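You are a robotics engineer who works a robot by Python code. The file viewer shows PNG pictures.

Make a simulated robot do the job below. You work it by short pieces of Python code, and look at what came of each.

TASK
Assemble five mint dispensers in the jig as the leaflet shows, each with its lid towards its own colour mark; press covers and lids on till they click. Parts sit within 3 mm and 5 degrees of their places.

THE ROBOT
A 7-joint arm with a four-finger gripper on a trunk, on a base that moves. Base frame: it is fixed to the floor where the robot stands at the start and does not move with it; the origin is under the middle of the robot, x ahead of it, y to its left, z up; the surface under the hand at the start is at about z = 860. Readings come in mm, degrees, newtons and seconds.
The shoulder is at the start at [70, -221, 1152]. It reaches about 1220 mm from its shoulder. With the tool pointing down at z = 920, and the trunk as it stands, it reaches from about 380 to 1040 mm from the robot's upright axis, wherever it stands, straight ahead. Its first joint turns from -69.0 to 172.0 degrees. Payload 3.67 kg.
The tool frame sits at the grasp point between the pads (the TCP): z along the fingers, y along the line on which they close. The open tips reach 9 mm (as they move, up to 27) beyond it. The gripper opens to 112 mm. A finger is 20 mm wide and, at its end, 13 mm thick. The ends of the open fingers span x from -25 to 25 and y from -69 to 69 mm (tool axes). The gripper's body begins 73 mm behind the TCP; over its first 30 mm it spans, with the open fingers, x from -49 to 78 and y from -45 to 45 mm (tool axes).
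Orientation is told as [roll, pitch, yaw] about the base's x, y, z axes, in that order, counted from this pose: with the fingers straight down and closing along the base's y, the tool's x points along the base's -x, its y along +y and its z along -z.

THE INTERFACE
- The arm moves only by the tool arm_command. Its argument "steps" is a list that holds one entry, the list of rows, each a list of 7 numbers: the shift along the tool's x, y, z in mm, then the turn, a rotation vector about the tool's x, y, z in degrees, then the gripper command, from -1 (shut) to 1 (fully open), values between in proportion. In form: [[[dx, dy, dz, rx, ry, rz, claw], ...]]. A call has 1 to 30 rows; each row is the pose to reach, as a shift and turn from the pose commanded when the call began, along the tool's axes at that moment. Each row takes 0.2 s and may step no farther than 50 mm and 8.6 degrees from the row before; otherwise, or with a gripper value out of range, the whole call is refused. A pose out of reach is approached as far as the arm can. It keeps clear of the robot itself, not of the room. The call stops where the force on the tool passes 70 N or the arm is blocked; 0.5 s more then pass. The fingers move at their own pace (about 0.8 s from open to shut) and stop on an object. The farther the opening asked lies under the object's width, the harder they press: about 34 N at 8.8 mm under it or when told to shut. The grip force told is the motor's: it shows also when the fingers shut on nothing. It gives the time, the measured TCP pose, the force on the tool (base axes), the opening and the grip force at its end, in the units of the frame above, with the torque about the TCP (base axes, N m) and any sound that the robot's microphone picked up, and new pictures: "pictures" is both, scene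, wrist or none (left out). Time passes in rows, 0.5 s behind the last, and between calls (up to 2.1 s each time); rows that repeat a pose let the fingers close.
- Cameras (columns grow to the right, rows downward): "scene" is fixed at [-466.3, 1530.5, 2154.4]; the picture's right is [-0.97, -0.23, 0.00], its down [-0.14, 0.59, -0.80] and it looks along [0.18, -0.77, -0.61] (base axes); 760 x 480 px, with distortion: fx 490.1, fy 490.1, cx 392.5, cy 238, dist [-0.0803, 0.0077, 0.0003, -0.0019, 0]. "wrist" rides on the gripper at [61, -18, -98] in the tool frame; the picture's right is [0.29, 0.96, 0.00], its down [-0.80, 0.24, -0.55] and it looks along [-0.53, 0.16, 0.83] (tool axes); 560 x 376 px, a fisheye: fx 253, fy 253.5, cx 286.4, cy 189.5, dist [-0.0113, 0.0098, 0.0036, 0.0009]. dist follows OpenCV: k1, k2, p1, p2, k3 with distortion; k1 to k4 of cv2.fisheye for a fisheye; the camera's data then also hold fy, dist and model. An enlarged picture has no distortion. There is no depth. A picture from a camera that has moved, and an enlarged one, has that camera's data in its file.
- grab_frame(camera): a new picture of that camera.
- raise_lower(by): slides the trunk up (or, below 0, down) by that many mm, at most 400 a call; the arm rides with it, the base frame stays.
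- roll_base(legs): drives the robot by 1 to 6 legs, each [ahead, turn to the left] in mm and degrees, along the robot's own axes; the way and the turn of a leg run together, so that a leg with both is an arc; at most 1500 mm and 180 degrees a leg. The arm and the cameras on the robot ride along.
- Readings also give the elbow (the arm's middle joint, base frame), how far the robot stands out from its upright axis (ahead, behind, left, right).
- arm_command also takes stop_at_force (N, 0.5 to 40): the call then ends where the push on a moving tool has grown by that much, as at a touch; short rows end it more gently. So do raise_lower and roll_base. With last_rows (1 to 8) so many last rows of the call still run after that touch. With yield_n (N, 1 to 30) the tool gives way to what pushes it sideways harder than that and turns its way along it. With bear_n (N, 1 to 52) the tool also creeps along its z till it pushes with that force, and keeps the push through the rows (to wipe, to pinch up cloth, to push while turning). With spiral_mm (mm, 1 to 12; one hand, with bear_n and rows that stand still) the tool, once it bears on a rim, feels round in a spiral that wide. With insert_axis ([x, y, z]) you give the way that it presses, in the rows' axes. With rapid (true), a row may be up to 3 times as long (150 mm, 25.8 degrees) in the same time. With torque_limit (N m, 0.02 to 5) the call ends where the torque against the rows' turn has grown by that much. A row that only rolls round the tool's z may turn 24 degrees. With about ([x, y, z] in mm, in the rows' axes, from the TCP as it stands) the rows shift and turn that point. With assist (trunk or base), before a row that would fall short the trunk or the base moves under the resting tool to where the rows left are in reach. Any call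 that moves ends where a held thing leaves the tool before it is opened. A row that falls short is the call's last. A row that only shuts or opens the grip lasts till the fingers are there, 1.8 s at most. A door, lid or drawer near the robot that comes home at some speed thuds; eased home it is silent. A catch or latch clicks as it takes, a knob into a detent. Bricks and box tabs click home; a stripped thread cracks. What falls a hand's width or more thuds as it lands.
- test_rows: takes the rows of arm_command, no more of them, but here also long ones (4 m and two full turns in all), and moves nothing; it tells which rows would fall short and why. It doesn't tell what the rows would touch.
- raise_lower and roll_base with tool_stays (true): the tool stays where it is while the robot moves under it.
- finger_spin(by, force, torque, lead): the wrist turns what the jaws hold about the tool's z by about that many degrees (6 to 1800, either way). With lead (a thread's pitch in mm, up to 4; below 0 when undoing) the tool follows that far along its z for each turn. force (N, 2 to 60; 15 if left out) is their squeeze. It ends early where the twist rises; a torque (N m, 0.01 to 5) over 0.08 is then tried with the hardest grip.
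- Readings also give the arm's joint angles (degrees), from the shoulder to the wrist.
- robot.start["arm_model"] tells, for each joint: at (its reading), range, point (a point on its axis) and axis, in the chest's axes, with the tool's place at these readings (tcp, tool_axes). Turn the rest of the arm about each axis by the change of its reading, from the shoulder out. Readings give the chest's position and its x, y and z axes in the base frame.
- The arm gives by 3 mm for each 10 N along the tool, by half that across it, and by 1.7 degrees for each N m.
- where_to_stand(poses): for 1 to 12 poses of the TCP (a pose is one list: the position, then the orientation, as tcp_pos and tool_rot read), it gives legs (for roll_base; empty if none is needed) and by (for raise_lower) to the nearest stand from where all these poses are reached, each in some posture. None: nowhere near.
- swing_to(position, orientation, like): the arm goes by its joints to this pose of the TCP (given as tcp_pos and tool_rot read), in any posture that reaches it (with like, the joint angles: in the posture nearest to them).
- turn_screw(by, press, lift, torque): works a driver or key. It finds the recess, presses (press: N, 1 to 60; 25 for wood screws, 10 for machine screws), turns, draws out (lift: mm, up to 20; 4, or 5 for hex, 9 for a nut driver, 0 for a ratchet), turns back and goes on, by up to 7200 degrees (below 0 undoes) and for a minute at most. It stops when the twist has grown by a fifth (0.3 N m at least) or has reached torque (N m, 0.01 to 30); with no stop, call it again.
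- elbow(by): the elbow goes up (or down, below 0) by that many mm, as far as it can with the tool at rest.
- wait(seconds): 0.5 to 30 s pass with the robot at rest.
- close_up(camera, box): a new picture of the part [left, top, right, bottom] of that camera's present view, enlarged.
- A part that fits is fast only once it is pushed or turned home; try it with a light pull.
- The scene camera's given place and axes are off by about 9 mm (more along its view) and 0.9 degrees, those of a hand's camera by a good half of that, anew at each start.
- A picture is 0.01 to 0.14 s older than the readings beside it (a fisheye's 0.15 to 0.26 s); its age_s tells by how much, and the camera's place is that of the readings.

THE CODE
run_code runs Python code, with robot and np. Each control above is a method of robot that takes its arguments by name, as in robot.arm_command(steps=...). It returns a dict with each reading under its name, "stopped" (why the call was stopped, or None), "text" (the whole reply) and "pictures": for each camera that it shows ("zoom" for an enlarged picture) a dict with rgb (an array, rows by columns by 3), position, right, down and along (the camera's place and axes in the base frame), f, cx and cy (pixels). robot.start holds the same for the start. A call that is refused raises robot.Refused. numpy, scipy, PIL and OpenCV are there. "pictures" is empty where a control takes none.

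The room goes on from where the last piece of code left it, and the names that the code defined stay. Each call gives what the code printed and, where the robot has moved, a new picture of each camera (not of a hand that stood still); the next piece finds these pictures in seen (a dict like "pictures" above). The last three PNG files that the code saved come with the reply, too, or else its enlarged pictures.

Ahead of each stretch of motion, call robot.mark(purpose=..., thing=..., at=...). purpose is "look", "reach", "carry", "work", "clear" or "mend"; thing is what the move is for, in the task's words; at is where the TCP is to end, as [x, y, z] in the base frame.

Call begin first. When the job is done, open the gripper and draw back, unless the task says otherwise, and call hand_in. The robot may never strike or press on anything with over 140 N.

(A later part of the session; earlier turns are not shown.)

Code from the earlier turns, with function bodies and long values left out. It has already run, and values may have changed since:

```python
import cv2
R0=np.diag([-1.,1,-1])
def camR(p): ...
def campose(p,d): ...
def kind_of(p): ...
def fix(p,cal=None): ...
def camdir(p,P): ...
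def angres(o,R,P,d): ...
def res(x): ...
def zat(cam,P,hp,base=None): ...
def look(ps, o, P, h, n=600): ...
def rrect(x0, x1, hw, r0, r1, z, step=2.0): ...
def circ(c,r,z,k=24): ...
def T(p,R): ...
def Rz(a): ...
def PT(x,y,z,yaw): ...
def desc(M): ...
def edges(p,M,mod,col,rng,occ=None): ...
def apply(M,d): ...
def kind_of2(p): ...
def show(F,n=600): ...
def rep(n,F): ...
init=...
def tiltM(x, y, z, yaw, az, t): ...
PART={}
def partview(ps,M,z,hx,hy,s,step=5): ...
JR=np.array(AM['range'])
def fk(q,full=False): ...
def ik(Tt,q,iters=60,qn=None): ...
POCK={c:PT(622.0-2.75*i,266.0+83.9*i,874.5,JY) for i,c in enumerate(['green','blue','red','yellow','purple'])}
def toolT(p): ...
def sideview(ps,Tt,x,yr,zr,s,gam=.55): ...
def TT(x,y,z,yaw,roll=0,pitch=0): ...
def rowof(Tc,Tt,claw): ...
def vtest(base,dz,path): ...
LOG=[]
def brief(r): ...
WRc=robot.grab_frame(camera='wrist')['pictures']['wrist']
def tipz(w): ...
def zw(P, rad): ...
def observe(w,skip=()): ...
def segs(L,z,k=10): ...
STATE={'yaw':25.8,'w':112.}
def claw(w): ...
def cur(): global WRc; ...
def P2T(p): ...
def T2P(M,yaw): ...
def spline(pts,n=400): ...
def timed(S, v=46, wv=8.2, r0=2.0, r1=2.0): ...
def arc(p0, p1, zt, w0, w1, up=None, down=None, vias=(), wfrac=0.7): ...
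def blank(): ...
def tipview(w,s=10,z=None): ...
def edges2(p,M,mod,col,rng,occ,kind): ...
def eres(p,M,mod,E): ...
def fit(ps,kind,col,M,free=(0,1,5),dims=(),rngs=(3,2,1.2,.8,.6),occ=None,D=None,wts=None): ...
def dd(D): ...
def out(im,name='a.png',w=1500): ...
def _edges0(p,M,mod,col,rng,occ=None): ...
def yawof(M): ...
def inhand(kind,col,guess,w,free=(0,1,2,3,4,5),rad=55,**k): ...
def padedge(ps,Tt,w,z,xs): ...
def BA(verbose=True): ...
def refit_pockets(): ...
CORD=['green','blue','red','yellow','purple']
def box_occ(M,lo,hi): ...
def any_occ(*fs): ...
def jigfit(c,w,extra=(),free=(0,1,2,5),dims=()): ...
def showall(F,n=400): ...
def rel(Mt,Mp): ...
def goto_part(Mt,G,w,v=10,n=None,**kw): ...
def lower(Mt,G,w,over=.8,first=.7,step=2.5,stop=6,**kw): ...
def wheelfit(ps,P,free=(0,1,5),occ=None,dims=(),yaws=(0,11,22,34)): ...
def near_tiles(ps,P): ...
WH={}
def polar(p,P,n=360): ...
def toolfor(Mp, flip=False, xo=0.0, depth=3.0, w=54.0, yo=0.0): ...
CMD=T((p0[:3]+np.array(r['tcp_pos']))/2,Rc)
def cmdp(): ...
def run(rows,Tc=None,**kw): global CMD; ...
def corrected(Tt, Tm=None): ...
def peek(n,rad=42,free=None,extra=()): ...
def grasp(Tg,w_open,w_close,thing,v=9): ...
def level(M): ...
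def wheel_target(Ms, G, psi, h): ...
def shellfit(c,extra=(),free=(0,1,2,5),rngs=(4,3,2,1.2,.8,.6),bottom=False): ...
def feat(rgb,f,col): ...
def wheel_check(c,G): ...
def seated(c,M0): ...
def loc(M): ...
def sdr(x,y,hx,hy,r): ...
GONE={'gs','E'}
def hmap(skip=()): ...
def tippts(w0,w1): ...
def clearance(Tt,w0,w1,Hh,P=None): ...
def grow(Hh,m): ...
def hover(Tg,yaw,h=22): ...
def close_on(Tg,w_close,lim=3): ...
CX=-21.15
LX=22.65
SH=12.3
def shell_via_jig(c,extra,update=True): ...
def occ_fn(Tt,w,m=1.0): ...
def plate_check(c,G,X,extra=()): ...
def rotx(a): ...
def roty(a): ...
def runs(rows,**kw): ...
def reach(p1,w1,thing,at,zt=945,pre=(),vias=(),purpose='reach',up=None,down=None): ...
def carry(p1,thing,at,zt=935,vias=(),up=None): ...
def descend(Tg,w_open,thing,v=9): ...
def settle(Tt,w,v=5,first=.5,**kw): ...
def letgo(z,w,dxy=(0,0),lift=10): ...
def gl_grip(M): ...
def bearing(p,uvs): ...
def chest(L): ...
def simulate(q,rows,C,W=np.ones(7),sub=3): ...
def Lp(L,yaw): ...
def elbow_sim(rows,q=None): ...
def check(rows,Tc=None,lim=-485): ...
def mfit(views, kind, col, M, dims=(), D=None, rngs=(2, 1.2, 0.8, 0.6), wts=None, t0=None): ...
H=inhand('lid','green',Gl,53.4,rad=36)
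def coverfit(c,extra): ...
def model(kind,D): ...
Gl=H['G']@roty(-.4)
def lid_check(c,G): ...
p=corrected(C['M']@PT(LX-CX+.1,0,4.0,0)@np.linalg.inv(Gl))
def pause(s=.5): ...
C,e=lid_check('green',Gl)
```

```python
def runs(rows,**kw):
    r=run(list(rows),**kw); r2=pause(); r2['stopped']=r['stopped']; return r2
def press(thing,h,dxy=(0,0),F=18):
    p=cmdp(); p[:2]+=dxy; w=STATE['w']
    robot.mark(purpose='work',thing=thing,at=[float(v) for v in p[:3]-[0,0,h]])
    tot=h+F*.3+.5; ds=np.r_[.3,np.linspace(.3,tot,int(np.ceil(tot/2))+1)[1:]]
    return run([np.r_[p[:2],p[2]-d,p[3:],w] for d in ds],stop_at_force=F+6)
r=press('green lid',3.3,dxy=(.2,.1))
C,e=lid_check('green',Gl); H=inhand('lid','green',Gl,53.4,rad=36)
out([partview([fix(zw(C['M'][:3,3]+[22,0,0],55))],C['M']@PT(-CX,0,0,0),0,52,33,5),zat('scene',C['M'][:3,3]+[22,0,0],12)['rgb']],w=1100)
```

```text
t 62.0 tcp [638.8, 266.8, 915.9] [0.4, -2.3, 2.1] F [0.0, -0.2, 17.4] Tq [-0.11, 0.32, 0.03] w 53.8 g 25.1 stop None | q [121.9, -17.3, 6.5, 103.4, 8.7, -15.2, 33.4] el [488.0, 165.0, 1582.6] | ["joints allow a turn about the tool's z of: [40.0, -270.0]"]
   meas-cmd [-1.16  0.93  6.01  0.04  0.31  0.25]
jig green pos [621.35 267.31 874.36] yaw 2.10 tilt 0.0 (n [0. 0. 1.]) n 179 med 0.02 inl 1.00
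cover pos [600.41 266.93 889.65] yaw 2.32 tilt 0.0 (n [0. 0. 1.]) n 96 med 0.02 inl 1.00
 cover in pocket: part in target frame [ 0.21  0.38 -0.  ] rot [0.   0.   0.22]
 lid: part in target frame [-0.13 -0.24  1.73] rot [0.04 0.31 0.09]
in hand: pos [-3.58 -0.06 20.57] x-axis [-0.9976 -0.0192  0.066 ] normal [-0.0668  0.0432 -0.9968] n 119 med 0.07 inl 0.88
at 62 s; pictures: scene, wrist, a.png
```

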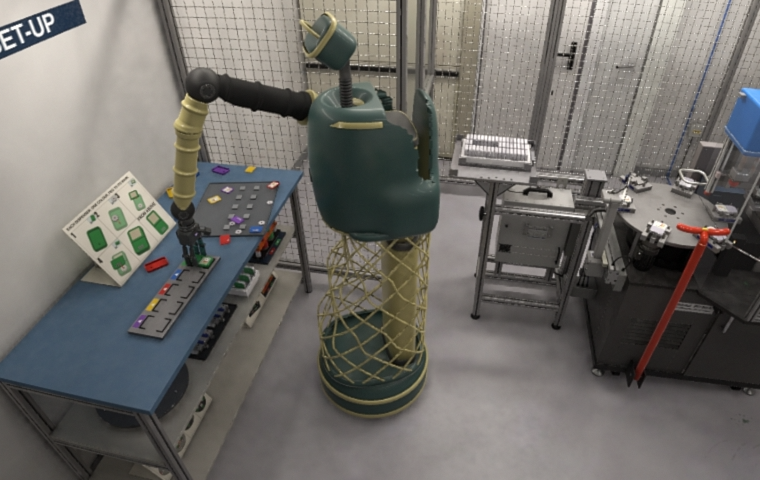

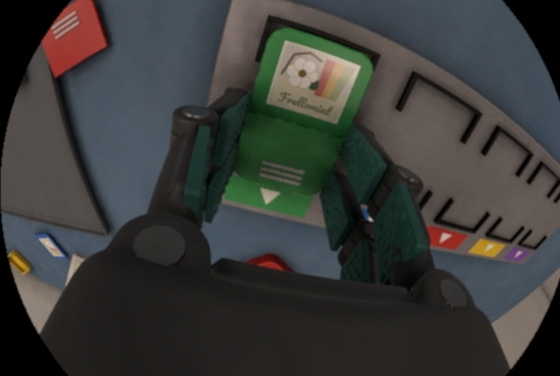

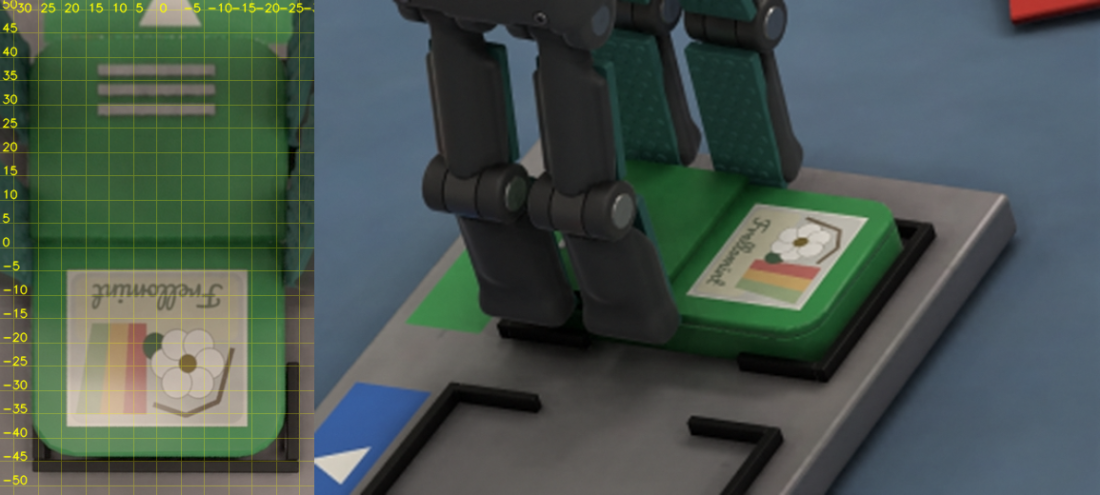

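```python
def press_top(Mhome,thing,Fn,h,psi=0,xo=5.5,w=30,pre=True):
    # Mhome: the plate's home pose in the present picture's frame; h: how far it stands proud
    Tt=Mhome@np.linalg.inv(T([xo if psi==0 else -xo,0,tipz(w)],R0@Rz(psi))); return Tt
p=cmdp(); zfree=p[2]+17.4*.3
off=np.array([0.3,-0.3,0]); Tm=toolT(WRc)
Mhome=C['M']@PT(LX-CX,0,0,0); Tt=press_top(Mhome,'green lid',20,1.7)
pt=T2P(Tt,2); pt[:2]+=p[:2]-Tm[:2,3]; pt[2]+=zfree-Tm[2,3]; print(pt,zfree)
a=p.copy(); a[2]=zfree; b=a.copy(); b[2]+=8; c=pt.copy(); c[2]+=6.5; m=(b+c)/2; m[2]+=1
robot.mark(purpose='work',thing='green lid',at=[float(v) for v in pt[:3]])
r=run([np.r_[a,46.5],np.r_[a,59],np.r_[b,59],np.r_[m,44],np.r_[c,30]]); r=pause()
C=coverfit('green',[]); Ml=C['M']@PT(LX-CX,0,1.5,0)
Lf=fit([fix(zw(Ml[:3,3],36))],'lid','green',Ml,free=range(6),occ=occ_fn(toolT(WRc),30),rngs=(1.5,1,.8,.6)); rel(C['M']@PT(LX-CX,0,0,0),Lf['M'])
print('tool over lid',(np.linalg.inv(C['M']@PT(LX-CX,0,0,0))@toolT(WRc)@[0,0,27,1]).round(2))
out(showall(Lf,450)+[zat('scene',C['M'][:3,3]+[22,0,0],12)['rgb']],w=1200)
```

```text
[650.82994044 267.98992031 915.86797633   0.           0.           2.31721925] 913.6130148092877
t 63.6 tcp [650.1, 266.8, 922.3] [0.0, 0.0, 2.2] F [0.8, 0.5, -0.9] Tq [-0.04, -0.02, 0.03] w 29.7 g 0.1 stop None | q [121.8, -15.5, 6.7, 101.6, 7.2, -19.1, 33.3] el [496.2, 150.5, 1586.7] | ["joints allow a turn about the tool's z of: [50.0, -260.0]"]
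   meas-cmd [-0.59 -1.09 -0.34  0.06 -0.1  -0.15]
t 64.1 tcp [650.1, 266.7, 922.4] [0.1, 0.0, 2.2] F [0.0, 0.8, 0.4] Tq [-0.01, 0.0, -0.04] w 29.7 g 0.1 stop None | q [121.8, -15.5, 6.7, 101.6, 7.2, -19.1, 33.4] el [496.2, 150.5, 1586.7] | ['mean force: [0.53, 0.12, -0.05]']
   meas-cmd [-0.53 -1.18 -0.2   0.08 -0.14 -0.17]
cover pos [600.83 265.71 891.28] yaw 2.51 tilt 0.0 (n [0. 0. 1.]) n 96 med 0.02 inl 1.00
 cover in pocket: part in target frame [ 0.58 -0.85  1.62] rot [0.   0.   0.41]
part in target frame [ 0.33 -0.02  0.6 ] rot [-0.07  1.11 -0.33]
tool over lid [ 5.73 -1.02  3.89  1.  ]
at 64 s; pictures: scene, wrist, a.png
```

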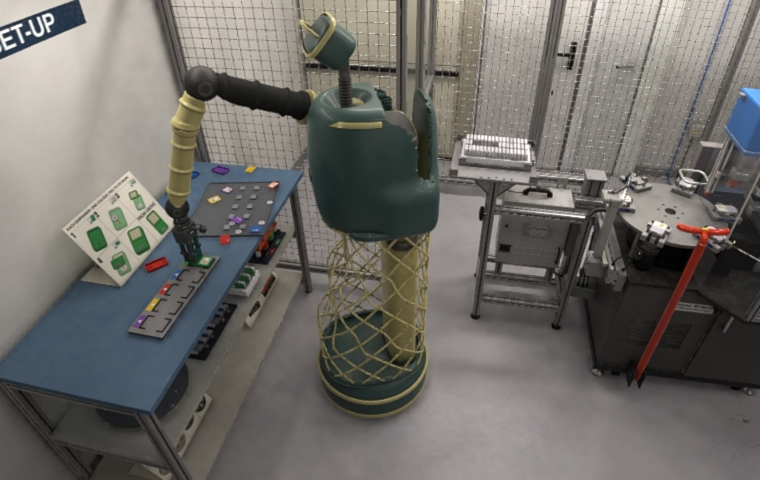

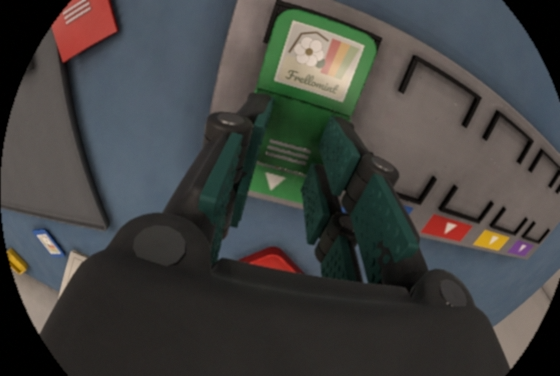

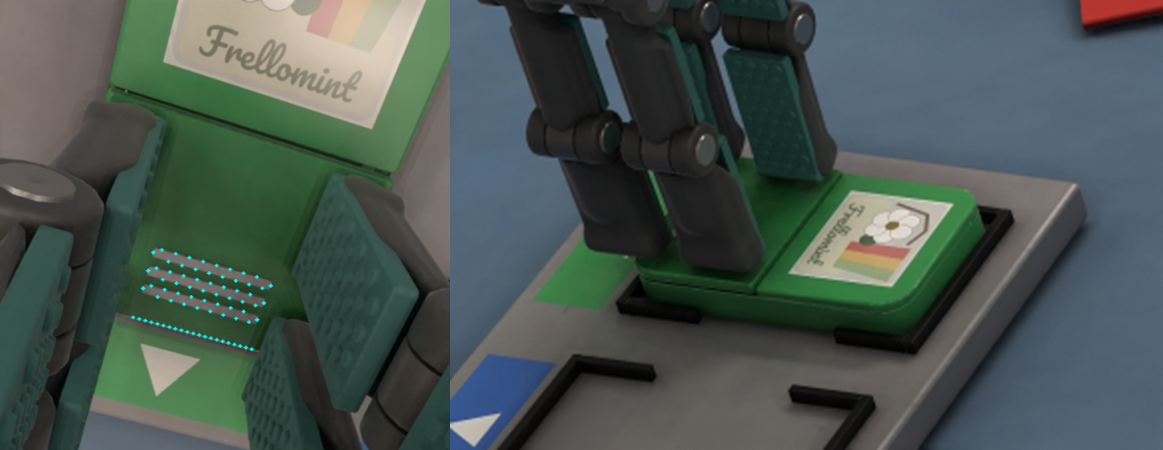

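```python
r=press('green lid',3.9,dxy=(0,.8),F=20)
C=coverfit('green',[]); print('tool over lid',(np.linalg.inv(C['M']@PT(LX-CX,0,0,0))@toolT(WRc)@[0,0,27,1]).round(2))
out([zat('scene',C['M'][:3,3]+[22,0,0],10)['rgb']],w=700)
```

```text
t 65.7 tcp [651.6, 267.2, 918.0] [0.0, 0.0, 2.2] F [-1.6, -0.3, 15.4] Tq [-0.09, 0.17, 0.04] w 29.7 g 0.0 stop None | q [121.2, -15.5, 6.6, 101.0, 7.2, -19.2, 33.3] el [496.2, 153.9, 1579.1] | ["joints allow a turn about the tool's z of: [50.0, -260.0]", 'heard: snap']
   meas-cmd [ 1.28 -0.17  5.43  0.02 -0.08 -0.16]
cover pos [598.71 266.29 890.13] yaw 2.55 tilt 0.0 (n [0. 0. 1.]) n 56 med 0.00 inl 0.98
 cover in pocket: part in target frame [-1.51 -0.19  0.47] rot [0.   0.   0.45]
tool over lid [ 9.68 -0.05  0.26  1.  ]
at 66 s; pictures: scene, wrist, a.png
```

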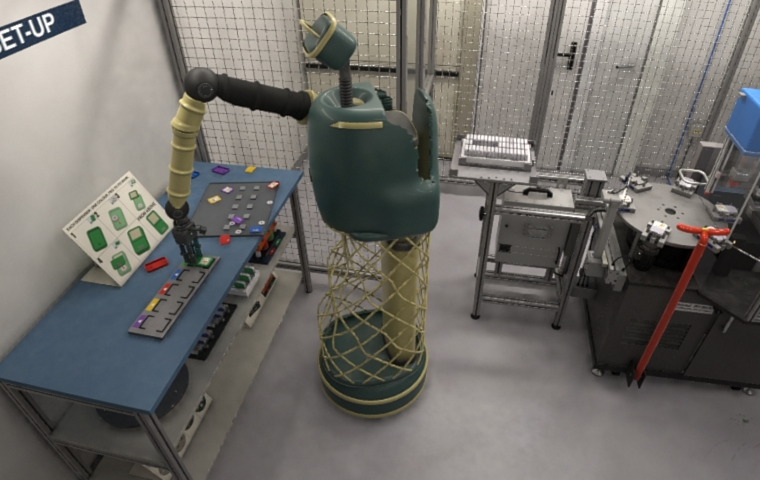

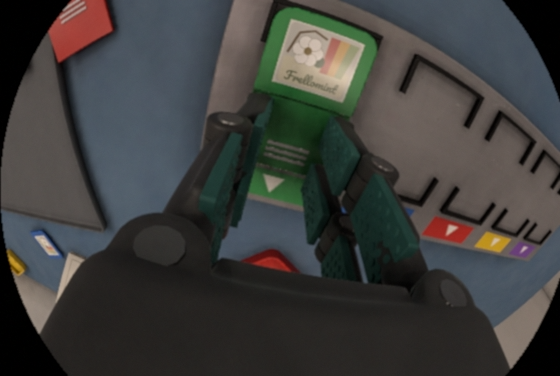

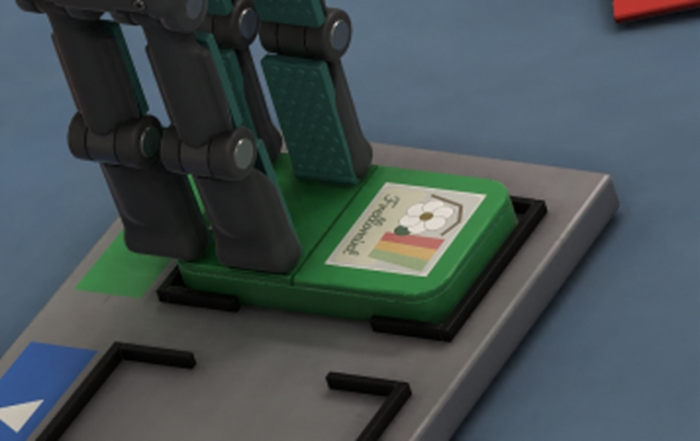

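```python
PK={c:PT(622.6-3.0*i,266.5+83.95*i,875.4,2.1) for i,c in enumerate(CORD)}
def pp(M,yaw,z=895): return np.r_[M[:2,3],z,0,0,yaw]
def plan(order,yaws):
    seq=[]
    for c,wk in order:
        k=c[0]
        for n in(k+'s',wk,k+'c',k+'l'):
            a,b=yaws[n]; M=WH[n] if n in WH else PART[n]; seq+=[(n,pp(M,a)),(n+'>',pp(PK[c],b,915))]
    return seq
Y={'rs':(51,2),'D':(15,15),'rc':(-23,182),'rl':(30,182),'ps':(-13,182),'A':(105,90),'pc':(74,2),'pl':(-106,2),'bs':(-11,182),'B':(60,60),'bc':(-60,2),'bl':(105,2),'ys':(-45,182),'C':(15,15),'yc':(-36,2),'yl':(0,2)}
def simplan(seq,q,C,p):
    for n,t in seq:
        rows=timed(arc(p,t,945,0,0)); s=simulate(q,[np.r_[p,0]]+list(rows),C,sub=1); q=s[-1,:7]; p=t
        print(n.ljust(4),len(rows),'elbow',s[-1,7:].round(),'min y',s[:,8].min().round(),'q',q.round())
simplan(plan([('red','D'),('purple','A'),('blue','B'),('yellow','C')],Y),LOG[-1]['joint angles'],chest(LOG[-1]),cmdp())
out(np.zeros((8,8,3),np.uint8))
```

```text
rs   9 elbow [ 588.   93. 1486.] min y 89.0 q [109.  -5.  11.  74. -16. -36.  -4.]
rs>  9 elbow [ 464.  208. 1540.] min y 92.0 q [117. -23.  10.  85.   5. -30.  48.]
D    18 elbow [ 624. -140. 1586.] min y -143.0 q [122.  18. -21. 135. -30.  17.  13.]
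D>   18 elbow [ 464.  211. 1535.] min y -143.0 q [117. -23.  14.  85.  -4. -30.  41.]
rc   21 elbow [ 588. -335. 1598.] min y -335.0 q [132.  38. -31. 126. -22.   4.  23.]
rc>  28 elbow [ 607.   75. 1457.] min y -335.0 q [104.  -0.  42.  85. -64. -46. -88.]
rl   22 elbow [ 561.   56. 1594.] min y 35.0 q [122.  -3.   4. 118. -28.  -4.  28.]
rl>  22 elbow [ 611.   70. 1451.] min y 31.0 q [104.   0.  44.  85. -66. -47. -88.]
ps   27 elbow [ 604. -411. 1475.] min y -412.0 q [119.  52.  -5.  74. -29. -38.  12.]
ps>  27 elbow [ 543.  182. 1361.] min y -412.0 q [ 94. -14.  50.  55. -61. -60. -97.]
A    16 elbow [ 471.  195. 1554.] min y -35.0 q [119. -23. -16. 126. -76.  26.  10.]
A>   16 elbow [ 490.  216. 1464.] min y 183.0 q [ 108.  -23.    3.   60. -164.   45.  144.]
pc   23 elbow [ 632. -210. 1567.] min y -210.0 q [ 122.   26.  -20.  103. -164.   16.   84.]
pc>  23 elbow [ 492.  203. 1496.] min y -210.0 q [ 111.  -23.  -19.   76. -125.   42.  172.]
pl   18 elbow [ 596.  -25. 1597.] min y -25.0 q [122.   6.  -7. 124. -52.   3. 172.]
pl>  18 elbow [ 539.  185. 1367.] min y -53.0 q [ 94. -14.  48.  55. -58. -59.  83.]
bs   27 elbow [ 636. -380. 1336.] min y -401.0 q [ 92.  52.  41.  44. -51. -60.  17.]
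bs>  27 elbow [ 661.  -44. 1409.] min y -416.0 q [ 99.  15.  53.  95. -83. -55. -81.]
B    18 elbow [ 632. -371. 1440.] min y -375.0 q [ 109.   50.   34.  122. -102.  -49.   35.]
B>   12 elbow [ 660.  -41. 1414.] min y -376.0 q [ 99.  14.  52.  95. -83. -54.  41.]
bc   18 elbow [ 659. -301. 1417.] min y -310.0 q [103.  43.  38.  84. -71. -50. 115.]
bc>  14 elbow [ 654.  -28. 1432.] min y -309.0 q [102.  13.  49.  95. -80. -51.  99.]
bl   16 elbow [ 652. -288. 1473.] min y -294.0 q [ 112.   40.   26.  134. -116.  -44.   17.]
bl>  16 elbow [ 656.  -32. 1427.] min y -293.0 q [101.  13.  50.  95. -81. -52.  99.]
ys   19 elbow [ 654. -332. 1348.] min y -351.0 q [ 93.  47.  46.  54. -61. -59.  69.]
ys>  31 elbow [ 616.   79. 1334.] min y -347.0 q [ 90.   1.  64.  72. -81. -65. -87.]
C    24 elbow [ 603. -442. 1375.] min y -446.0 q [ 100.   60.   41.  137. -118.  -60.   93.]
C>   16 elbow [ 617.   76. 1327.] min y -446.0 q [ 89.   1.  65.  72. -83. -66.  80.]
yc   19 elbow [ 565. -497. 1370.] min y -504.0 q [101.  68.  48. 101. -92. -58.  94.]
yc>  19 elbow [ 617.   77. 1329.] min y -504.0 q [ 89.   1.  65.  72. -83. -66.  93.]
yl   26 elbow [ 371. -645. 1317.] min y -651.0 q [113.  96.  42.  95. -95. -66.  27.]
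yl>  26 elbow [ 616.   80. 1335.] min y -651.0 q [ 90.   1.  64.  72. -81. -65.  93.]
at 66 s; pictures: a.png
```

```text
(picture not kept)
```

```python
def wheel_tool(k,psi,xo,tilt,depth):
    M=PT(*WH[k][:3,3],psi)@roty(tilt); return M@np.linalg.inv(T([xo,0,tipz(27)-depth],R0))
Pt=tippts(33,26.5)
def wheel_search(k,gone,tilts=(0,),xos=(0,-13,-15,-17,13,15,17),m=1.0,depth=2.8):
    Hh=grow(hmap([k]+gone),m); res_=[]
    for psi in range(-180,180,3):
        for xo in xos:
            for t in tilts:
                c,_=clearance(wheel_tool(k,psi,xo,t,depth),0,0,Hh,Pt)
                if c>.3: res_.append((psi,xo,t,round(float(c),1),round((psi-yawof(WH[k]))%45-22.5)))
    return res_
for k,gone in[('D',[]),('C',['bl']),('C',[]),('B',['pl']),('A',['rl']),]:
    for m in(2,1):
        R_=wheel_search(k,gone,xos=(0,12,15,18),m=m); print(k,gone,'margin',m,{xo:[x[0] for x in R_ if x[1]==xo] for xo in(0,12,15,18)})
R_=wheel_search('A',['rl'],tilts=(-8,-10,-12,8,10,12),xos=(15,17,19)); print(R_)
def simulate(q,rows,C,sub=3):
    Ci=np.linalg.inv(C); q=np.array(q,float); o_=[]; prev=rows[0]
    for p in rows:
        for s in np.arange(1,sub+1)/sub:
            Tt=Ci@P2T(prev*(1-s)+p*s)
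            for it in range(2):
                M,pts,axs=fk(q,True); e=np.r_[Tt[:3,3]-M[:3,3],200*cv2.Rodrigues(Tt[:3,:3]@M[:3,:3].T)[0].ravel()]
                J_=np.vstack([np.cross(axs,M[:3,3]-pts).T,200*axs.T]); W=np.ones(7); fx=np.zeros(7)
                for k in range(3):
                    Jw=J_*W; dq=fx+np.degrees(W*(Jw.T@np.linalg.solve(Jw@Jw.T+10*np.eye(6),e-J_@np.radians(fx)))); qn=np.clip(q+dq,JR[:,0],JR[:,1]); bad=np.abs(qn-q-dq)>1e-6
                    if not bad.any(): break
                    W[bad]=0; fx[bad]=(qn-q)[bad]
                q=qn
        prev=p; o_.append(np.r_[q,(C@np.r_[fk(q,True)[1][3],1])[:3]])
    return np.array(o_)
out(np.zeros((8,8,3),np.uint8))
```

```text
D [] margin 2 {0: [], 12: [], 15: [12, 15, 18], 18: [6, 9, 12, 15, 18, 21, 24]}
D [] margin 1 {0: [], 12: [], 15: [-165, 9, 12, 15, 18], 18: [3, 6, 9, 12, 15, 18, 21, 24]}
C ['bl'] margin 2 {0: [], 12: [0, 3, 6, 9, 12, 15, 18, 21, 24, 27, 30], 15: [-9, -6, -3, 0, 3, 6, 9, 12, 15, 18, 21, 24, 27, 30, 33, 36], 18: [-15, -12, -9, -6, -3, 0, 3, 6, 9, 12, 15, 18, 21, 24, 27, 30, 33, 36, 39, 42, 45]}
C ['bl'] margin 1 {0: [], 12: [-3, 0, 3, 6, 9, 12, 15, 18, 21, 24, 27, 30, 33], 15: [-9, -6, -3, 0, 3, 6, 9, 12, 15, 18, 21, 24, 27, 30, 33, 36, 39], 18: [-18, -15, -12, -9, -6, -3, 0, 3, 6, 9, 12, 15, 18, 21, 24, 27, 30, 33, 36, 39, 42, 45, 48]}
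C [] margin 2 {0: [], 12: [], 15: [], 18: []}
C [] margin 1 {0: [], 12: [], 15: [], 18: []}
B ['pl'] margin 2 {0: [], 12: [], 15: [], 18: [-132, -129]}
B ['pl'] margin 1 {0: [], 12: [], 15: [-132], 18: [-138, -135, -132, -129, -126]}
A ['rl'] margin 2 {0: [], 12: [], 15: [], 18: []}
A ['rl'] margin 1 {0: [], 12: [], 15: [], 18: []}
[(78, 15, -10, 0.6, -20), (78, 15, -12, 1.2, -20), (81, 15, -10, 0.6, -17), (81, 15, -12, 1.2, -17), (81, 17, -12, 0.7, -17), (84, 15, -10, 0.6, -14), (84, 15, -12, 1.2, -14), (84, 17, -10, 1.0, -14), (84, 17, -12, 1.6, -14), (84, 19, -12, 0.4, -14), (87, 15, -10, 0.6, -11), (87, 15, -12, 1.2, -11), (87, 17, -10, 1.0, -11), (87, 17, -12, 1.6, -11), (87, 19, -8, 0.5, -11), (87, 19, -10, 1.3, -11), (87, 19, -12, 2.0, -11), (90, 15, -10, 0.6, -8), (90, 15, -12, 1.2, -8), (90, 17, -10, 1.0, -8), (90, 17, -12, 1.6, -8), (90, 19, -8, 0.5, -8), (90, 19, -10, 1.3, -8), (90, 19, -12, 2.0, -8), (93, 15, -10, 0.6, -5), (93, 15, -12, 1.2, -5), (93, 17, -10, 1.0, -5), (93, 17, -12, 1.6, -5), (93, 19, -8, 0.5, -5), (93, 19, -10, 1.3, -5), (93, 19, -12, 2.0, -5), (96, 15, -10, 0.6, -2), (96, 15, -12, 1.2, -2), (96, 17, -10, 1.0, -2), (96, 17, -12, 1.6, -2), (96, 19, -8, 0.5, -2), (96, 19, -10, 1.3, -2), (96, 19, -12, 2.0, -2), (99, 15, -10, 0.8, 1), (99, 15, -12, 1.2, 1), (99, 17, -10, 1.0, 1), (99, 17, -12, 1.6, 1), (99, 19, -8, 0.5, 1), (99, 19, -10, 1.3, 1), (99, 19, -12, 2.0, 1), (102, 15, -10, 0.9, 4), (102, 15, -12, 1.2, 4), (102, 17, -10, 1.0, 4), (102, 17, -12, 1.6, 4), (102, 19, -8, 0.5, 4), (102, 19, -10, 1.3, 4), (102, 19, -12, 2.0, 4), (105, 15, -8, 0.3, 7), (105, 15, -10, 1.1, 7), (105, 15, -12, 1.2, 7), (105, 17, -8, 0.4, 7), (105, 17, -10, 1.2, 7), (105, 17, -12, 1.6, 7), (105, 19, -8, 0.5, 7), (105, 19, -10, 1.3, 7), (105, 19, -12, 2.0, 7), (108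, 15, -10, 0.9, 10), (108, 15, -12, 1.2, 10), (108, 17, -10, 1.0, 10), (108, 17, -12, 1.6, 10), (108, 19, -8, 0.5, 10), (108, 19, -10, 1.3, 10), (108, 19, -12, 2.0, 10), (111, 15, -10, 0.6, 13), (111, 15, -12, 1.2, 13), (111, 17, -10, 1.0, 13), (111, 17, -12, 1.6, 13), (111, 19, -8, 0.5, 13), (111, 19, -10, 1.3, 13), (111, 19, -12, 2.0, 13), (114, 15, -10, 0.6, 16), (114, 15, -12, 1.2, 16), (114, 17, -10, 1.0, 16), (114, 17, -12, 1.6, 16), (114, 19, -8, 0.5, 16), (114, 19, -10, 1.3, 16), (114, 19, -12, 2.0, 16), (117, 17, -10, 1.0, 19), (117, 17, -12, 1.6, 19), (117, 19, -8, 0.5, 19), (117, 19, -10, 1.3, 19), (117, 19, -12, 2.0, 19), (120, 17, -10, 1.0, 22), (120, 17, -12, 1.6, 22), (120, 19, -8, 0.5, 22), (120, 19, -10, 1.3, 22), (120, 19, -12, 2.0, 22), (123, 19, -8, 0.5, -20), (123, 19, -10, 1.3, -20), (123, 19, -12, 2.0, -20)]
at 66 s; pictures: a.png
```

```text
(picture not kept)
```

```python
import itertools
def simplan(seq,q,C,p,verbose=True):
    ymin=0;n_=0;j2=0;j7=0;j5=0
    for n,t in seq:
        rows=timed(arc(p,t,945,0,0)); s=simulate(q,[np.r_[p,0]]+list(rows),C,sub=1); q=s[-1,:7]; p=t
        ymin=min(ymin,s[:,8].min()); n_+=len(rows); j2=min(j2,s[:,1].min()); j7=max(j7,np.abs(s[:,6]).max()); j5=max(j5,np.abs(s[:,4]).max())
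        if verbose: print(n.ljust(4),len(rows),'elbow',s[-1,7:].round(),'min y',s[:,8].min().round(),'q',q.round())
    return round(ymin),n_,round(j2),round(j7),round(j5)
Y={'rs':(51,2),'D':(15,15),'rc':(-23,182),'rl':(30,182),'ps':(-13,182),'A':(98,98),'pc':(74,2),'pl':(74,182),'bs':(-11,182),'B':(229,150),'bc':(-60,2),'bl':(105,2),'ys':(-45,182),'C':(36,36),'yc':(-36,2),'yl':(0,2)}
L=LOG[-1]
for head,dz in[(0,0),(12,38)]:
  C0=T([0,0,dz],Rz(head))@chest(L); p0=cmdp(); p0[:3]=Rz(head)@p0[:3]+[0,0,dz]; p0[5]+=head
  for order in [[('red','D'),('purple','A'),('blue','B'),('yellow','C')],[('red','D'),('blue','A'),('purple','C'),('yellow','B')],[('blue','D'),('red','C'),('purple','A'),('yellow','B')]]:
    print(head,order,simplan(plan(order,Y),L['joint angles'],C0,p0,verbose=order[1][0]=='purple'))
out(np.zeros((8,8,3),np.uint8))
```

```text
rs   9 elbow [ 588.   93. 1486.] min y 89.0 q [109.  -5.  11.  74. -16. -36.  -4.]
rs>  9 elbow [ 464.  211. 1535.] min y 92.0 q [117. -23.  14.  85.  -5. -30.  54.]
D    18 elbow [ 624. -122. 1583.] min y -128.0 q [121.  16. -22. 135. -35.  18.  20.]
D>   18 elbow [ 477.  200. 1533.] min y -128.0 q [116. -21.  16.  85. -11. -30.  46.]
rc   21 elbow [ 590. -331. 1598.] min y -331.0 q [132.  37. -31. 126. -28.   5.  29.]
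rc>  28 elbow [ 611.   69. 1450.] min y -331.0 q [104.   1.  44.  85. -66. -47. -88.]
rl   22 elbow [ 563.   53. 1594.] min y 23.0 q [122.  -3.   4. 118. -34.  -4.  34.]
rl>  22 elbow [ 615.   64. 1445.] min y 18.0 q [103.   1.  45.  85. -67. -48. -87.]
ps   27 elbow [ 599. -424. 1470.] min y -425.0 q [119.  54.  -3.  74. -33. -39.  15.]
ps>  27 elbow [ 546.  179. 1356.] min y -425.0 q [ 93. -13.  51.  55. -62. -61. -96.]
A    16 elbow [ 608.  -52. 1589.] min y -56.0 q [ 121.   10.    7.  126. -111.  -12.   34.]
A>   16 elbow [ 484.  221. 1463.] min y -52.0 q [ 108.  -23.   16.   65. -164.   36.  121.]
pc   23 elbow [ 632. -210. 1567.] min y -210.0 q [ 122.   26.  -20.  103. -164.   16.   84.]
pc>  23 elbow [ 474.  218. 1499.] min y -210.0 q [ 112.  -23.   17.   81. -124.    9.  172.]
pl   18 elbow [ 603.  -51. 1598.] min y -51.0 q [ 122.    9.   -5.  124. -164.   -2.  105.]
pl>  18 elbow [ 484.  221. 1463.] min y -51.0 q [ 108.  -23.   16.   65. -164.   36.   37.]
bs   27 elbow [ 680. -179. 1340.] min y -179.0 q [  92.   24.  -41.   44. -132.   59.  162.]
bs>  27 elbow [ 455.  202. 1565.] min y -179.0 q [ 121.  -23.    8.   96. -164.   23.   33.]
B    12 elbow [ 596.  -26. 1596.] min y -26.0 q [ 122.    6.   -4.  122. -164.    0.  -47.]
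B>   13 elbow [ 455.  202. 1565.] min y -26.0 q [ 121.  -23.    8.   96. -164.   23.   65.]
bc   29 elbow [ 336. -572. 1072.] min y -620.0 q [ 170.  121.  -20.  119. -131.  -63.  111.]
bc>  14 elbow [ 590.   66. 1524.] min y -619.0 q [113.  -1.  30.  95. -56. -34.  88.]
bl   16 elbow [ 637. -141. 1558.] min y -141.0 q [ 119.   21.   12.  134. -125.  -26.   35.]
bl>  16 elbow [ 585.   73. 1528.] min y -141.0 q [113.  -2.  29.  95. -54. -33.  87.]
ys   19 elbow [ 667. -281. 1391.] min y -289.0 q [100.  39.  24.  54. -39. -52.  62.]
ys>  31 elbow [ 605.   99. 1372.] min y -289.0 q [ 94.  -2.  56.  72. -73. -59. -88.]
C    21 elbow [ 636. -335. 1480.] min y -337.0 q [ 115.   44.   20.  137. -120.  -43.   84.]
C>   16 elbow [ 599.  107. 1386.] min y -337.0 q [ 96.  -3.  53.  72. -70. -57.  57.]
yc   19 elbow [ 598. -428. 1463.] min y -436.0 q [118.  56.  20. 101. -79. -43.  92.]
yc>  19 elbow [ 594.  113. 1395.] min y -436.0 q [ 97.  -4.  51.  72. -67. -56.  90.]
yl   26 elbow [ 425. -613. 1417.] min y -613.0 q [167.  80. -26.  95. -82. -51.  27.]
yl>  26 elbow [ 599.  106. 1385.] min y -613.0 q [ 96.  -3.  53.  72. -70. -57.  91.]
0 [('red', 'D'), ('purple', 'A'), ('blue', 'B'), ('yellow', 'C')] (-620, 646, -23, 172, 164)
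0 [('red', 'D'), ('blue', 'A'), ('purple', 'C'), ('yellow', 'B')] (-538, 653, -23, 133, 107)
0 [('blue', 'D'), ('red', 'C'), ('purple', 'A'), ('yellow', 'B')] (-427, 643, -23, 172, 164)
rs   9 elbow [ 622.  127. 1521.] min y 126.0 q [109.   7.   6.  81. -16. -29.  -4.]
rs>  9 elbow [ 465.  274. 1564.] min y 126.0 q [115. -17.   3.  91.  11. -23.  43.]
D    18 elbow [ 679. -139. 1572.] min y -140.0 q [120.  34. -28. 135. -26.  23.   5.]
D>   18 elbow [ 475.  267. 1565.] min y -140.0 q [115. -16.   5.  91.   5. -23.  34.]
rc   21 elbow [ 621. -343. 1597.] min y -343.0 q [139.  53. -45. 125. -18.   8.  14.]
rc>  28 elbow [ 626.  127. 1507.] min y -343.0 q [106.   9.  32.  91. -64. -38. -84.]
rl   22 elbow [ 602.  110. 1598.] min y 101.0 q [118.   6.  -5. 122. -20.   5.  20.]
rl>  22 elbow [ 631.  122. 1502.] min y 101.0 q [106.  10.  34.  91. -66. -39. -83.]
ps   27 elbow [ 634. -385. 1497.] min y -385.0 q [127.  63. -21.  75. -24. -34.   6.]
ps>  27 elbow [ 580.  212. 1416.] min y -385.0 q [ 96.  -1.  43.  65. -59. -52. -92.]
A    16 elbow [ 543.  209. 1564.] min y 92.0 q [113.  -7. -18. 128. -56.  24.  -7.]
A>   16 elbow [ 559.  232. 1440.] min y 107.0 q [ 99.  -5.  35.  65. -49. -48. -12.]
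pc   23 elbow [ 618. -387. 1548.] min y -389.0 q [139.  61. -21. 104. -69. -24. -30.]
pc>  23 elbow [ 491.  284. 1477.] min y -389.0 q [104. -15.  17.  65. -20. -41.  69.]
pl   18 elbow [ 606.  126. 1568.] min y 85.0 q [114.   4. -23. 126. -61.  22.  10.]
pl>  18 elbow [ 589.  202. 1403.] min y 18.0 q [ 94.   1.  47.  65. -64. -54. -90.]
bs   27 elbow [ 674. -328. 1397.] min y -340.0 q [ 99.  61.  13.  48. -28. -50.   8.]
bs>  27 elbow [ 666.   46. 1507.] min y -347.0 q [107.  19.  34. 101. -78. -39. -77.]
B    12 elbow [ 678. -243. 1538.] min y -247.0 q [ 121.   48.    6.  124. -110.  -30. -120.]
B>   13 elbow [ 672.   37. 1498.] min y -246.0 q [106.  20.  36. 101. -80. -40. -44.]
bc   29 elbow [ 693. -147. 1530.] min y -154.0 q [115.  38.   2.  88. -38. -27.  98.]
bc>  14 elbow [ 595.  142. 1570.] min y -150.0 q [114.   4.  18. 101. -53. -23.  89.]
bl   16 elbow [ 454.  306. 1486.] min y 100.0 q [105. -23. -27. 136. -51.  42. -10.]
bl>  16 elbow [ 560.  179. 1583.] min y 140.0 q [116.  -2.  12. 101. -34. -18.  75.]
ys   19 elbow [ 700. -233. 1443.] min y -238.0 q [105.  49.   6.  60. -26. -43.  55.]
ys>  31 elbow [ 631.  141. 1435.] min y -239.0 q [ 98.   9.  46.  79. -70. -50. -84.]
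C    21 elbow [ 672. -311. 1484.] min y -313.0 q [ 116.   57.    9.  138. -132.  -43.   91.]
C>   16 elbow [ 634.  137. 1430.] min y -313.0 q [ 97.   9.  47.  79. -72. -51.  62.]
yc   19 elbow [ 614. -427. 1473.] min y -438.0 q [130.  71.   4. 103. -86. -42.  94.]
yc>  19 elbow [ 632.  140. 1434.] min y -440.0 q [ 98.   9.  46.  79. -71. -50.  96.]
yl   26 elbow [ 537. -495. 1534.] min y -495.0 q [168.  70. -54.  95. -55. -27.  12.]
yl>  26 elbow [ 552.  222. 1511.] min y -495.0 q [107.  -5.  24.  79. -38. -35.  81.]
12 [('red', 'D'), ('purple', 'A'), ('blue', 'B'), ('yellow', 'C')] (-495, 646, -23, 122, 132)
12 [('red', 'D'), ('blue', 'A'), ('purple', 'C'), ('yellow', 'B')] (-508, 653, -21, 128, 135)
12 [('blue', 'D'), ('red', 'C'), ('purple', 'A'), ('yellow', 'B')] (-492, 646, -21, 122, 110)
at 66 s; pictures: a.png
```

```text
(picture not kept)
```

```python
Y.update({'B':(229,175),'bc':(120,182),'pl':(-106,2),'C':(36,10),'D':(15,15)})
for head,dz in[(10,0)]:
  C0=T([0,0,dz],Rz(head))@chest(L); p0=cmdp(); p0[:3]=Rz(head)@p0[:3]+[0,0,dz]; p0[5]+=head
  print(simplan(plan([('red','D'),('purple','A'),('blue','B'),('yellow','C')],Y),L['joint angles'],C0,p0))
out(np.zeros((8,8,3),np.uint8))
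```

```text
rs   9 elbow [ 611.  116. 1511.] min y 113.0 q [112.   5.   7.  82. -15. -31.  -4.]
rs>  9 elbow [ 452.  260. 1554.] min y 114.0 q [118. -19.   5.  92.  11. -26.  43.]
D    18 elbow [ 654. -152. 1581.] min y -154.0 q [126.  31. -29. 138. -25.  19.   3.]
D>   18 elbow [ 463.  252. 1555.] min y -153.0 q [118. -17.   7.  92.   5. -25.  34.]
rc   21 elbow [ 600. -341. 1598.] min y -341.0 q [143.  48. -46. 128. -16.   6.  12.]
rc>  28 elbow [ 621.  110. 1492.] min y -341.0 q [109.   8.  34.  92. -62. -40. -85.]
rl   22 elbow [ 584.   90. 1597.] min y 78.0 q [122.   5.  -3. 123. -19.   1.  19.]
rl>  22 elbow [ 626.  105. 1487.] min y 78.0 q [108.   9.  36.  92. -64. -41. -85.]
ps   27 elbow [ 625. -385. 1490.] min y -385.0 q [130.  59. -22.  77. -23. -35.   6.]
ps>  27 elbow [ 576.  202. 1402.] min y -385.0 q [ 98.  -3.  44.  65. -58. -54. -92.]
A    16 elbow [ 542.  166. 1579.] min y 57.0 q [120.  -6. -15. 130. -59.  18.  -7.]
A>   16 elbow [ 551.  224. 1428.] min y 68.0 q [102.  -7.  36.  65. -47. -50. -13.]
pc   23 elbow [ 600. -397. 1538.] min y -398.0 q [142.  58. -20. 106. -67. -27. -31.]
pc>  23 elbow [ 480.  275. 1465.] min y -398.0 q [107. -17.  17.  65. -17. -43.  68.]
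pl   18 elbow [ 636.  -47. 1598.] min y -47.0 q [124.  20. -12. 128.  10.   6. 108.]
pl>  18 elbow [ 483.  273. 1464.] min y -47.0 q [107. -17.  18.  65. -18. -43.  69.]
bs   27 elbow [ 669. -331. 1390.] min y -338.0 q [105.  58.   8.  50. -27. -51.   9.]
bs>  27 elbow [ 657.   32. 1495.] min y -344.0 q [110.  17.  35. 102. -74. -40. -79.]
B    12 elbow [ 660. -278. 1518.] min y -285.0 q [ 125.   49.    9.  126. -104.  -34. -126.]
B>   12 elbow [ 659.   28. 1491.] min y -284.0 q [109.  18.  36. 102. -75. -41. -72.]
bc   14 elbow [ 680. -265. 1463.] min y -274.0 q [114.  50.  21.  89. -66. -42. -65.]
bc>  14 elbow [ 661.   24. 1488.] min y -275.0 q [109.  18.  37. 102. -76. -42. -78.]
bl   13 elbow [ 676. -235. 1501.] min y -236.0 q [ 119.   45.   12.  138. -124.  -39.   26.]
bl>  16 elbow [ 674.    4. 1466.] min y -237.0 q [107.  21.  41. 102. -80. -46. 103.]
ys   19 elbow [ 672. -327. 1379.] min y -346.0 q [101.  59.  34.  61. -58. -55.  70.]
ys>  31 elbow [ 649.   99. 1370.] min y -343.0 q [ 94.  12.  58.  80. -79. -60. -82.]
C    21 elbow [ 615. -434. 1382.] min y -442.0 q [ 110.   72.   27.  141. -123.  -59.   74.]
C>   16 elbow [ 651.   96. 1364.] min y -443.0 q [ 93.  12.  59.  80. -80. -61.  90.]
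yc   19 elbow [ 561. -502. 1361.] min y -512.0 q [113.  82.  36. 104. -95. -60.  94.]
yc>  19 elbow [ 649.   98. 1369.] min y -512.0 q [ 94.  12.  58.  80. -80. -60.  98.]
yl   26 elbow [ 328. -623. 1216.] min y -625.0 q [ 123.  117.   47.   97. -106.  -79.   22.]
yl>  26 elbow [ 644.  107. 1384.] min y -625.0 q [ 96.  11.  55.  80. -76. -58.  97.]
(-625, 627, -19, 128, 124)
at 66 s; pictures: a.png
```

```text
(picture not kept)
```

```python
DONE={'green':C['M']}
p=cmdp(); robot.mark(purpose='clear',thing='green lid',at=[float(p[0]),float(p[1]),945.])
r=run([np.r_[p[:2],z,p[3:],w] for z,w in[(920,30),(933,45),(945,66)]])
Cb=chest(LOG[-1])
robot.mark(purpose='reach',thing='red shell',at=[807,311,892])
r=robot.roll_base(legs=[[0,10]]); brief(r); CMD=chest(r)@np.linalg.inv(Cb)@CMD; print(r['robot x, y, heading'],cmdp().round(2),cur()[1].round(2))
Tg=toolfor(PART['rs'],depth=5,w=54); print(clearance(Tg,66,54,hmap(['rs'])))
ph,p1=hover(Tg,51,24); r=reach(ph,66,'red shell',p1[:3],zt=945)
F=peek('rs',55,free=(0,1,2,5)); out(show(F,450)+[zat('scene',PK['green'][:3,3],12)['rgb']],w=1200)
```

```text
t 66.8 tcp [651.0, 268.2, 945.0] [0.0, 0.1, 2.2] F [0.0, 0.8, -0.2] Tq [-0.02, -0.01, 0.06] w 65.6 g 0.0 stop None | q [124.2, -15.3, 7.2, 102.3, 7.4, -20.7, 33.3] el [490.2, 146.1, 1604.5] | ["joints allow a turn about the tool's z of: [40.0, -260.0]"]
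   meas-cmd [ 0.45  0.35 -1.5   0.07 -0.08 -0.12]
t 68.0 tcp [595.4, 377.6, 945.5] [0.1, 0.2, 12.3] F [1.2, -0.6, 0.3] Tq [0.0, 0.01, -0.01] w 65.6 g 0.1 stop None | q [124.1, -15.3, 7.1, 102.3, 7.3, -20.7, 33.3] el [458.0, 227.6, 1602.0] | []
[0.6, 2.5, 35.9] [594.39 379.03 945.94   0.04   0.01  12.4 ] [593.42 376.94 944.39   0.01  -0.08  12.34]
(np.float64(6.600000000000023), array([-25.3       ,  27.        ,  25.69200309]))
rows 8
elbow min y 111, end q [114.   5.   6.  83. -15. -32.  -5.]
t 70.5 tcp [807.5, 311.5, 915.5] [-0.1, 0.2, 51.4] F [0.2, 0.6, 0.7] Tq [0.0, -0.02, -0.01] w 65.6 g 0.2 stop None | q [113.7, 4.6, 6.1, 83.1, -14.8, -31.7, -4.6] el [604.3, 113.8, 1526.5] | ["joints allow a turn about the tool's z of: [220.0, -200.0]"]
   meas-cmd [-0.16  0.67 -1.4  -0.18  0.05 -0.26]
t 71.0 tcp [807.5, 311.5, 915.5] [-0.1, 0.2, 51.3] F [-0.1, 0.4, -0.4] Tq [0.02, -0.03, 0.01] w 65.6 g 0.1 stop None | q [113.7, 4.6, 6.1, 83.1, -14.8, -31.7, -4.6] el [604.3, 113.8, 1526.5] | ['mean force: [-0.06, -0.06, -0.18]']
   meas-cmd [-0.16  0.56 -1.41 -0.17  0.06 -0.28]
rs pos [807.41 310.02 871.79] yaw 51.36 tilt 0.0 (n [0. 0. 1.]) n 169 med 0.08 inl 0.89
at 71 s; pictures: scene, wrist, a.png
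```

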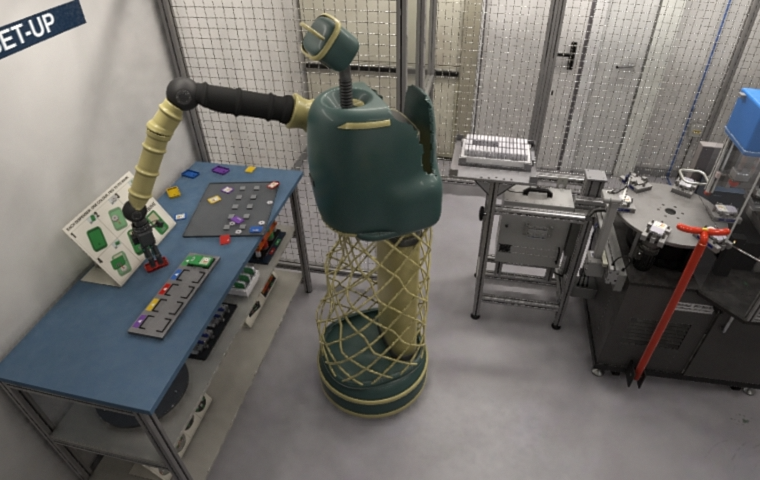

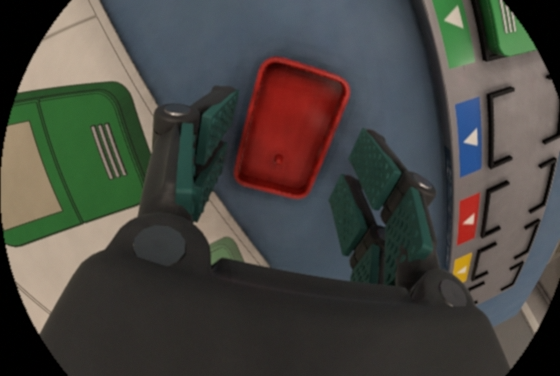

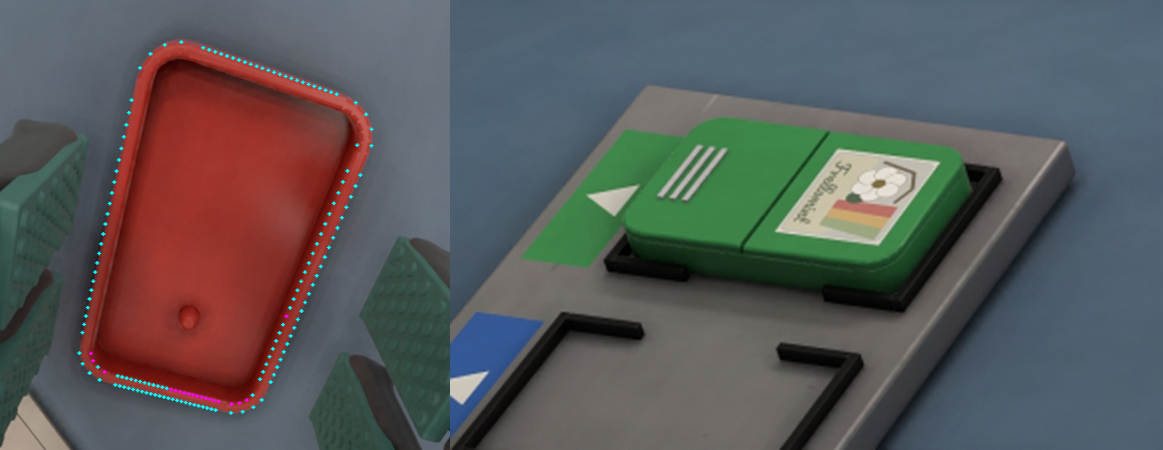

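```python
def shell_pick(n,F,flip=False,xo=0.):
    c=init[n][1]; PART[n]=F['M']; Tg=toolfor(PART[n],flip=flip,xo=xo,depth=5.3,w=54)
    r=grasp(Tg,63,49,c+' shell'); G0=np.linalg.inv(Tg)@PART[n]
    H=inhand('shell',c,G0,54,free=(0,1,2,5)); assert 53<r['grip_width']<56 and H['inl']>.6; GONE.add(n); return H
def shell_hover(c,G,psi,**k):
    p1=T2P(PK[c]@PT(0,0,SH+9,0)@np.linalg.inv(G),psi); carry(p1,c+' shell',p1[:3]-[0,0,9],**k); return shell_check(c,G,PK[c])
def frame_guess(Mcmd):
    # a pose in the commanded frame, as it should appear in the present picture's frame
    M=Mcmd.copy(); M[:3,3]+=toolT(WRc)[:3,3]-CMD[:3,3]; return M
def shell_check(c,G,Mcmd=None):
    Hm=toolT(WRc)@G; ho=box_occ(Hm,(-45,-28.3,-12),(45,28.3,1)); POCK[c]=frame_guess(PK[c])
    J=jigfit(c,54.5,[ho]); POCK[c]=J['M']; e=rel(J['M']@PT(0,0,SH,0),Hm); print('  pocket in cmd frame',(J['M'][:3,3]+CMD[:3,3]-toolT(WRc)[:3,3]).round(2)); return J,e
H=shell_pick('rs',F); Gs=H['G']
J,e=shell_hover('red',Gs,2); H6=inhand('shell','red',Gs,54,rngs=(1.2,.8,.6))
out(showall(J,300)[:5])
```

```text
move [  0.38  -1.36 -22.8    0.     0.    -0.15] 6
t 72.8 tcp [807.0, 307.9, 891.6] [0.0, 0.2, 51.3] F [0.1, -0.2, 0.8] Tq [-0.05, 0.03, 0.01] w 54.2 g 17.2 stop None | q [111.7, 4.7, 6.0, 82.3, -14.8, -30.6, -4.8] el [610.8, 118.1, 1510.8] | ['mean force: [0.22, -0.33, 0.47]', "joints allow a turn about the tool's z of: [220.0, -200.0]"]
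   meas-cmd [-0.84 -1.38 -0.5  -0.02  0.1  -0.17]
in hand: pos [-0.8  -0.67 19.48] x-axis [-1.     -0.0043  0.    ] normal [-0. -0. -1.] n 148 med 0.10 inl 0.81
rows 10
elbow min y 116, end q [119. -19.   5.  92.  12. -26.  42.]
t 75.3 tcp [614.2, 435.3, 914.0] [0.0, 0.2, 2.2] F [0.3, 0.0, -0.9] Tq [-0.02, 0.01, 0.01] w 54.2 g 17.2 stop None | q [118.3, -17.7, 5.9, 92.0, 7.5, -25.1, 45.2] el [455.9, 254.9, 1552.9] | ["joints allow a turn about the tool's z of: [40.0, -270.0]"]
   meas-cmd [ 0.17 -0.33 -0.66  0.21 -0.05 -0.22]
t 75.8 tcp [614.3, 434.1, 914.9] [0.1, 0.1, 2.2] F [0.8, 0.7, -0.4] Tq [0.04, 0.0, -0.04] w 54.2 g 16.7 stop None | q [118.3, -17.6, 5.9, 92.0, 7.5, -25.0, 45.0] el [459.4, 253.7, 1556.6] | ['mean force: [-0.29, -0.16, -0.12]']
   meas-cmd [-0.48 -1.75 -1.46  0.12  0.01 -0.09]
jig red pos [616.84 433.98 874.75] yaw 2.05 tilt 0.0 (n [0. 0. 1.]) n 311 med 0.09 inl 0.97
part in target frame [-0.77 -1.26  8.19] rot [ 0.12  0.01 -0.04]
  pocket in cmd frame [617.32 435.73 876.21]
in hand: pos [-0.75 -0.15 20.65] x-axis [-0.9997 -0.0056 -0.022 ] normal [ 0.0218  0.031  -0.9993] n 132 med 0.12 inl 0.73
at 76 s; pictures: scene, wrist, a.png
```

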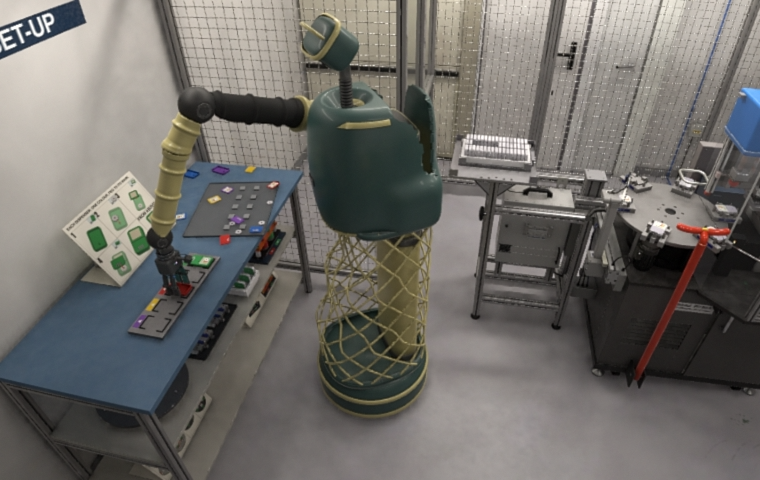

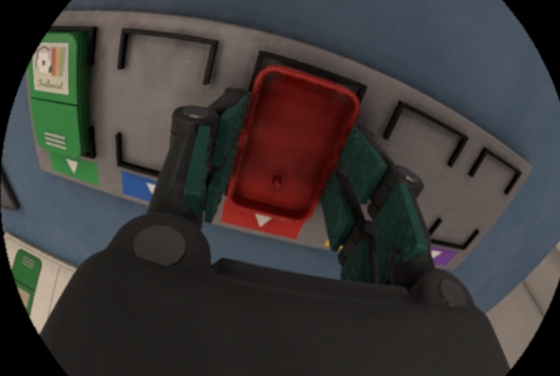

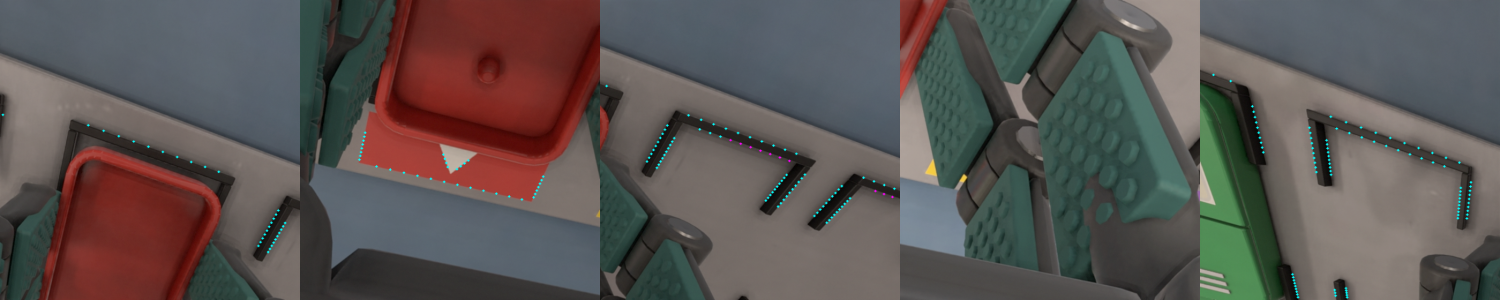

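```python
H=inhand('shell','red',Gs,54,free=(0,1,2,5),rngs=(1.5,1.2,.8,.6)); rel(J['M']@PT(0,0,SH,0),H['M'])
out(showall(H,600)+[partview(H['ps'],H['M'],0,50,33,6)])
```

```text
in hand: pos [-0.58 -0.7  19.72] x-axis [-1.     -0.0011  0.    ] normal [-0. -0. -1.] n 148 med 0.13 inl 0.77
part in target frame [-0.99 -1.29  7.95] rot [0.12 0.01 0.15]
at 76 s; pictures: a.png
```

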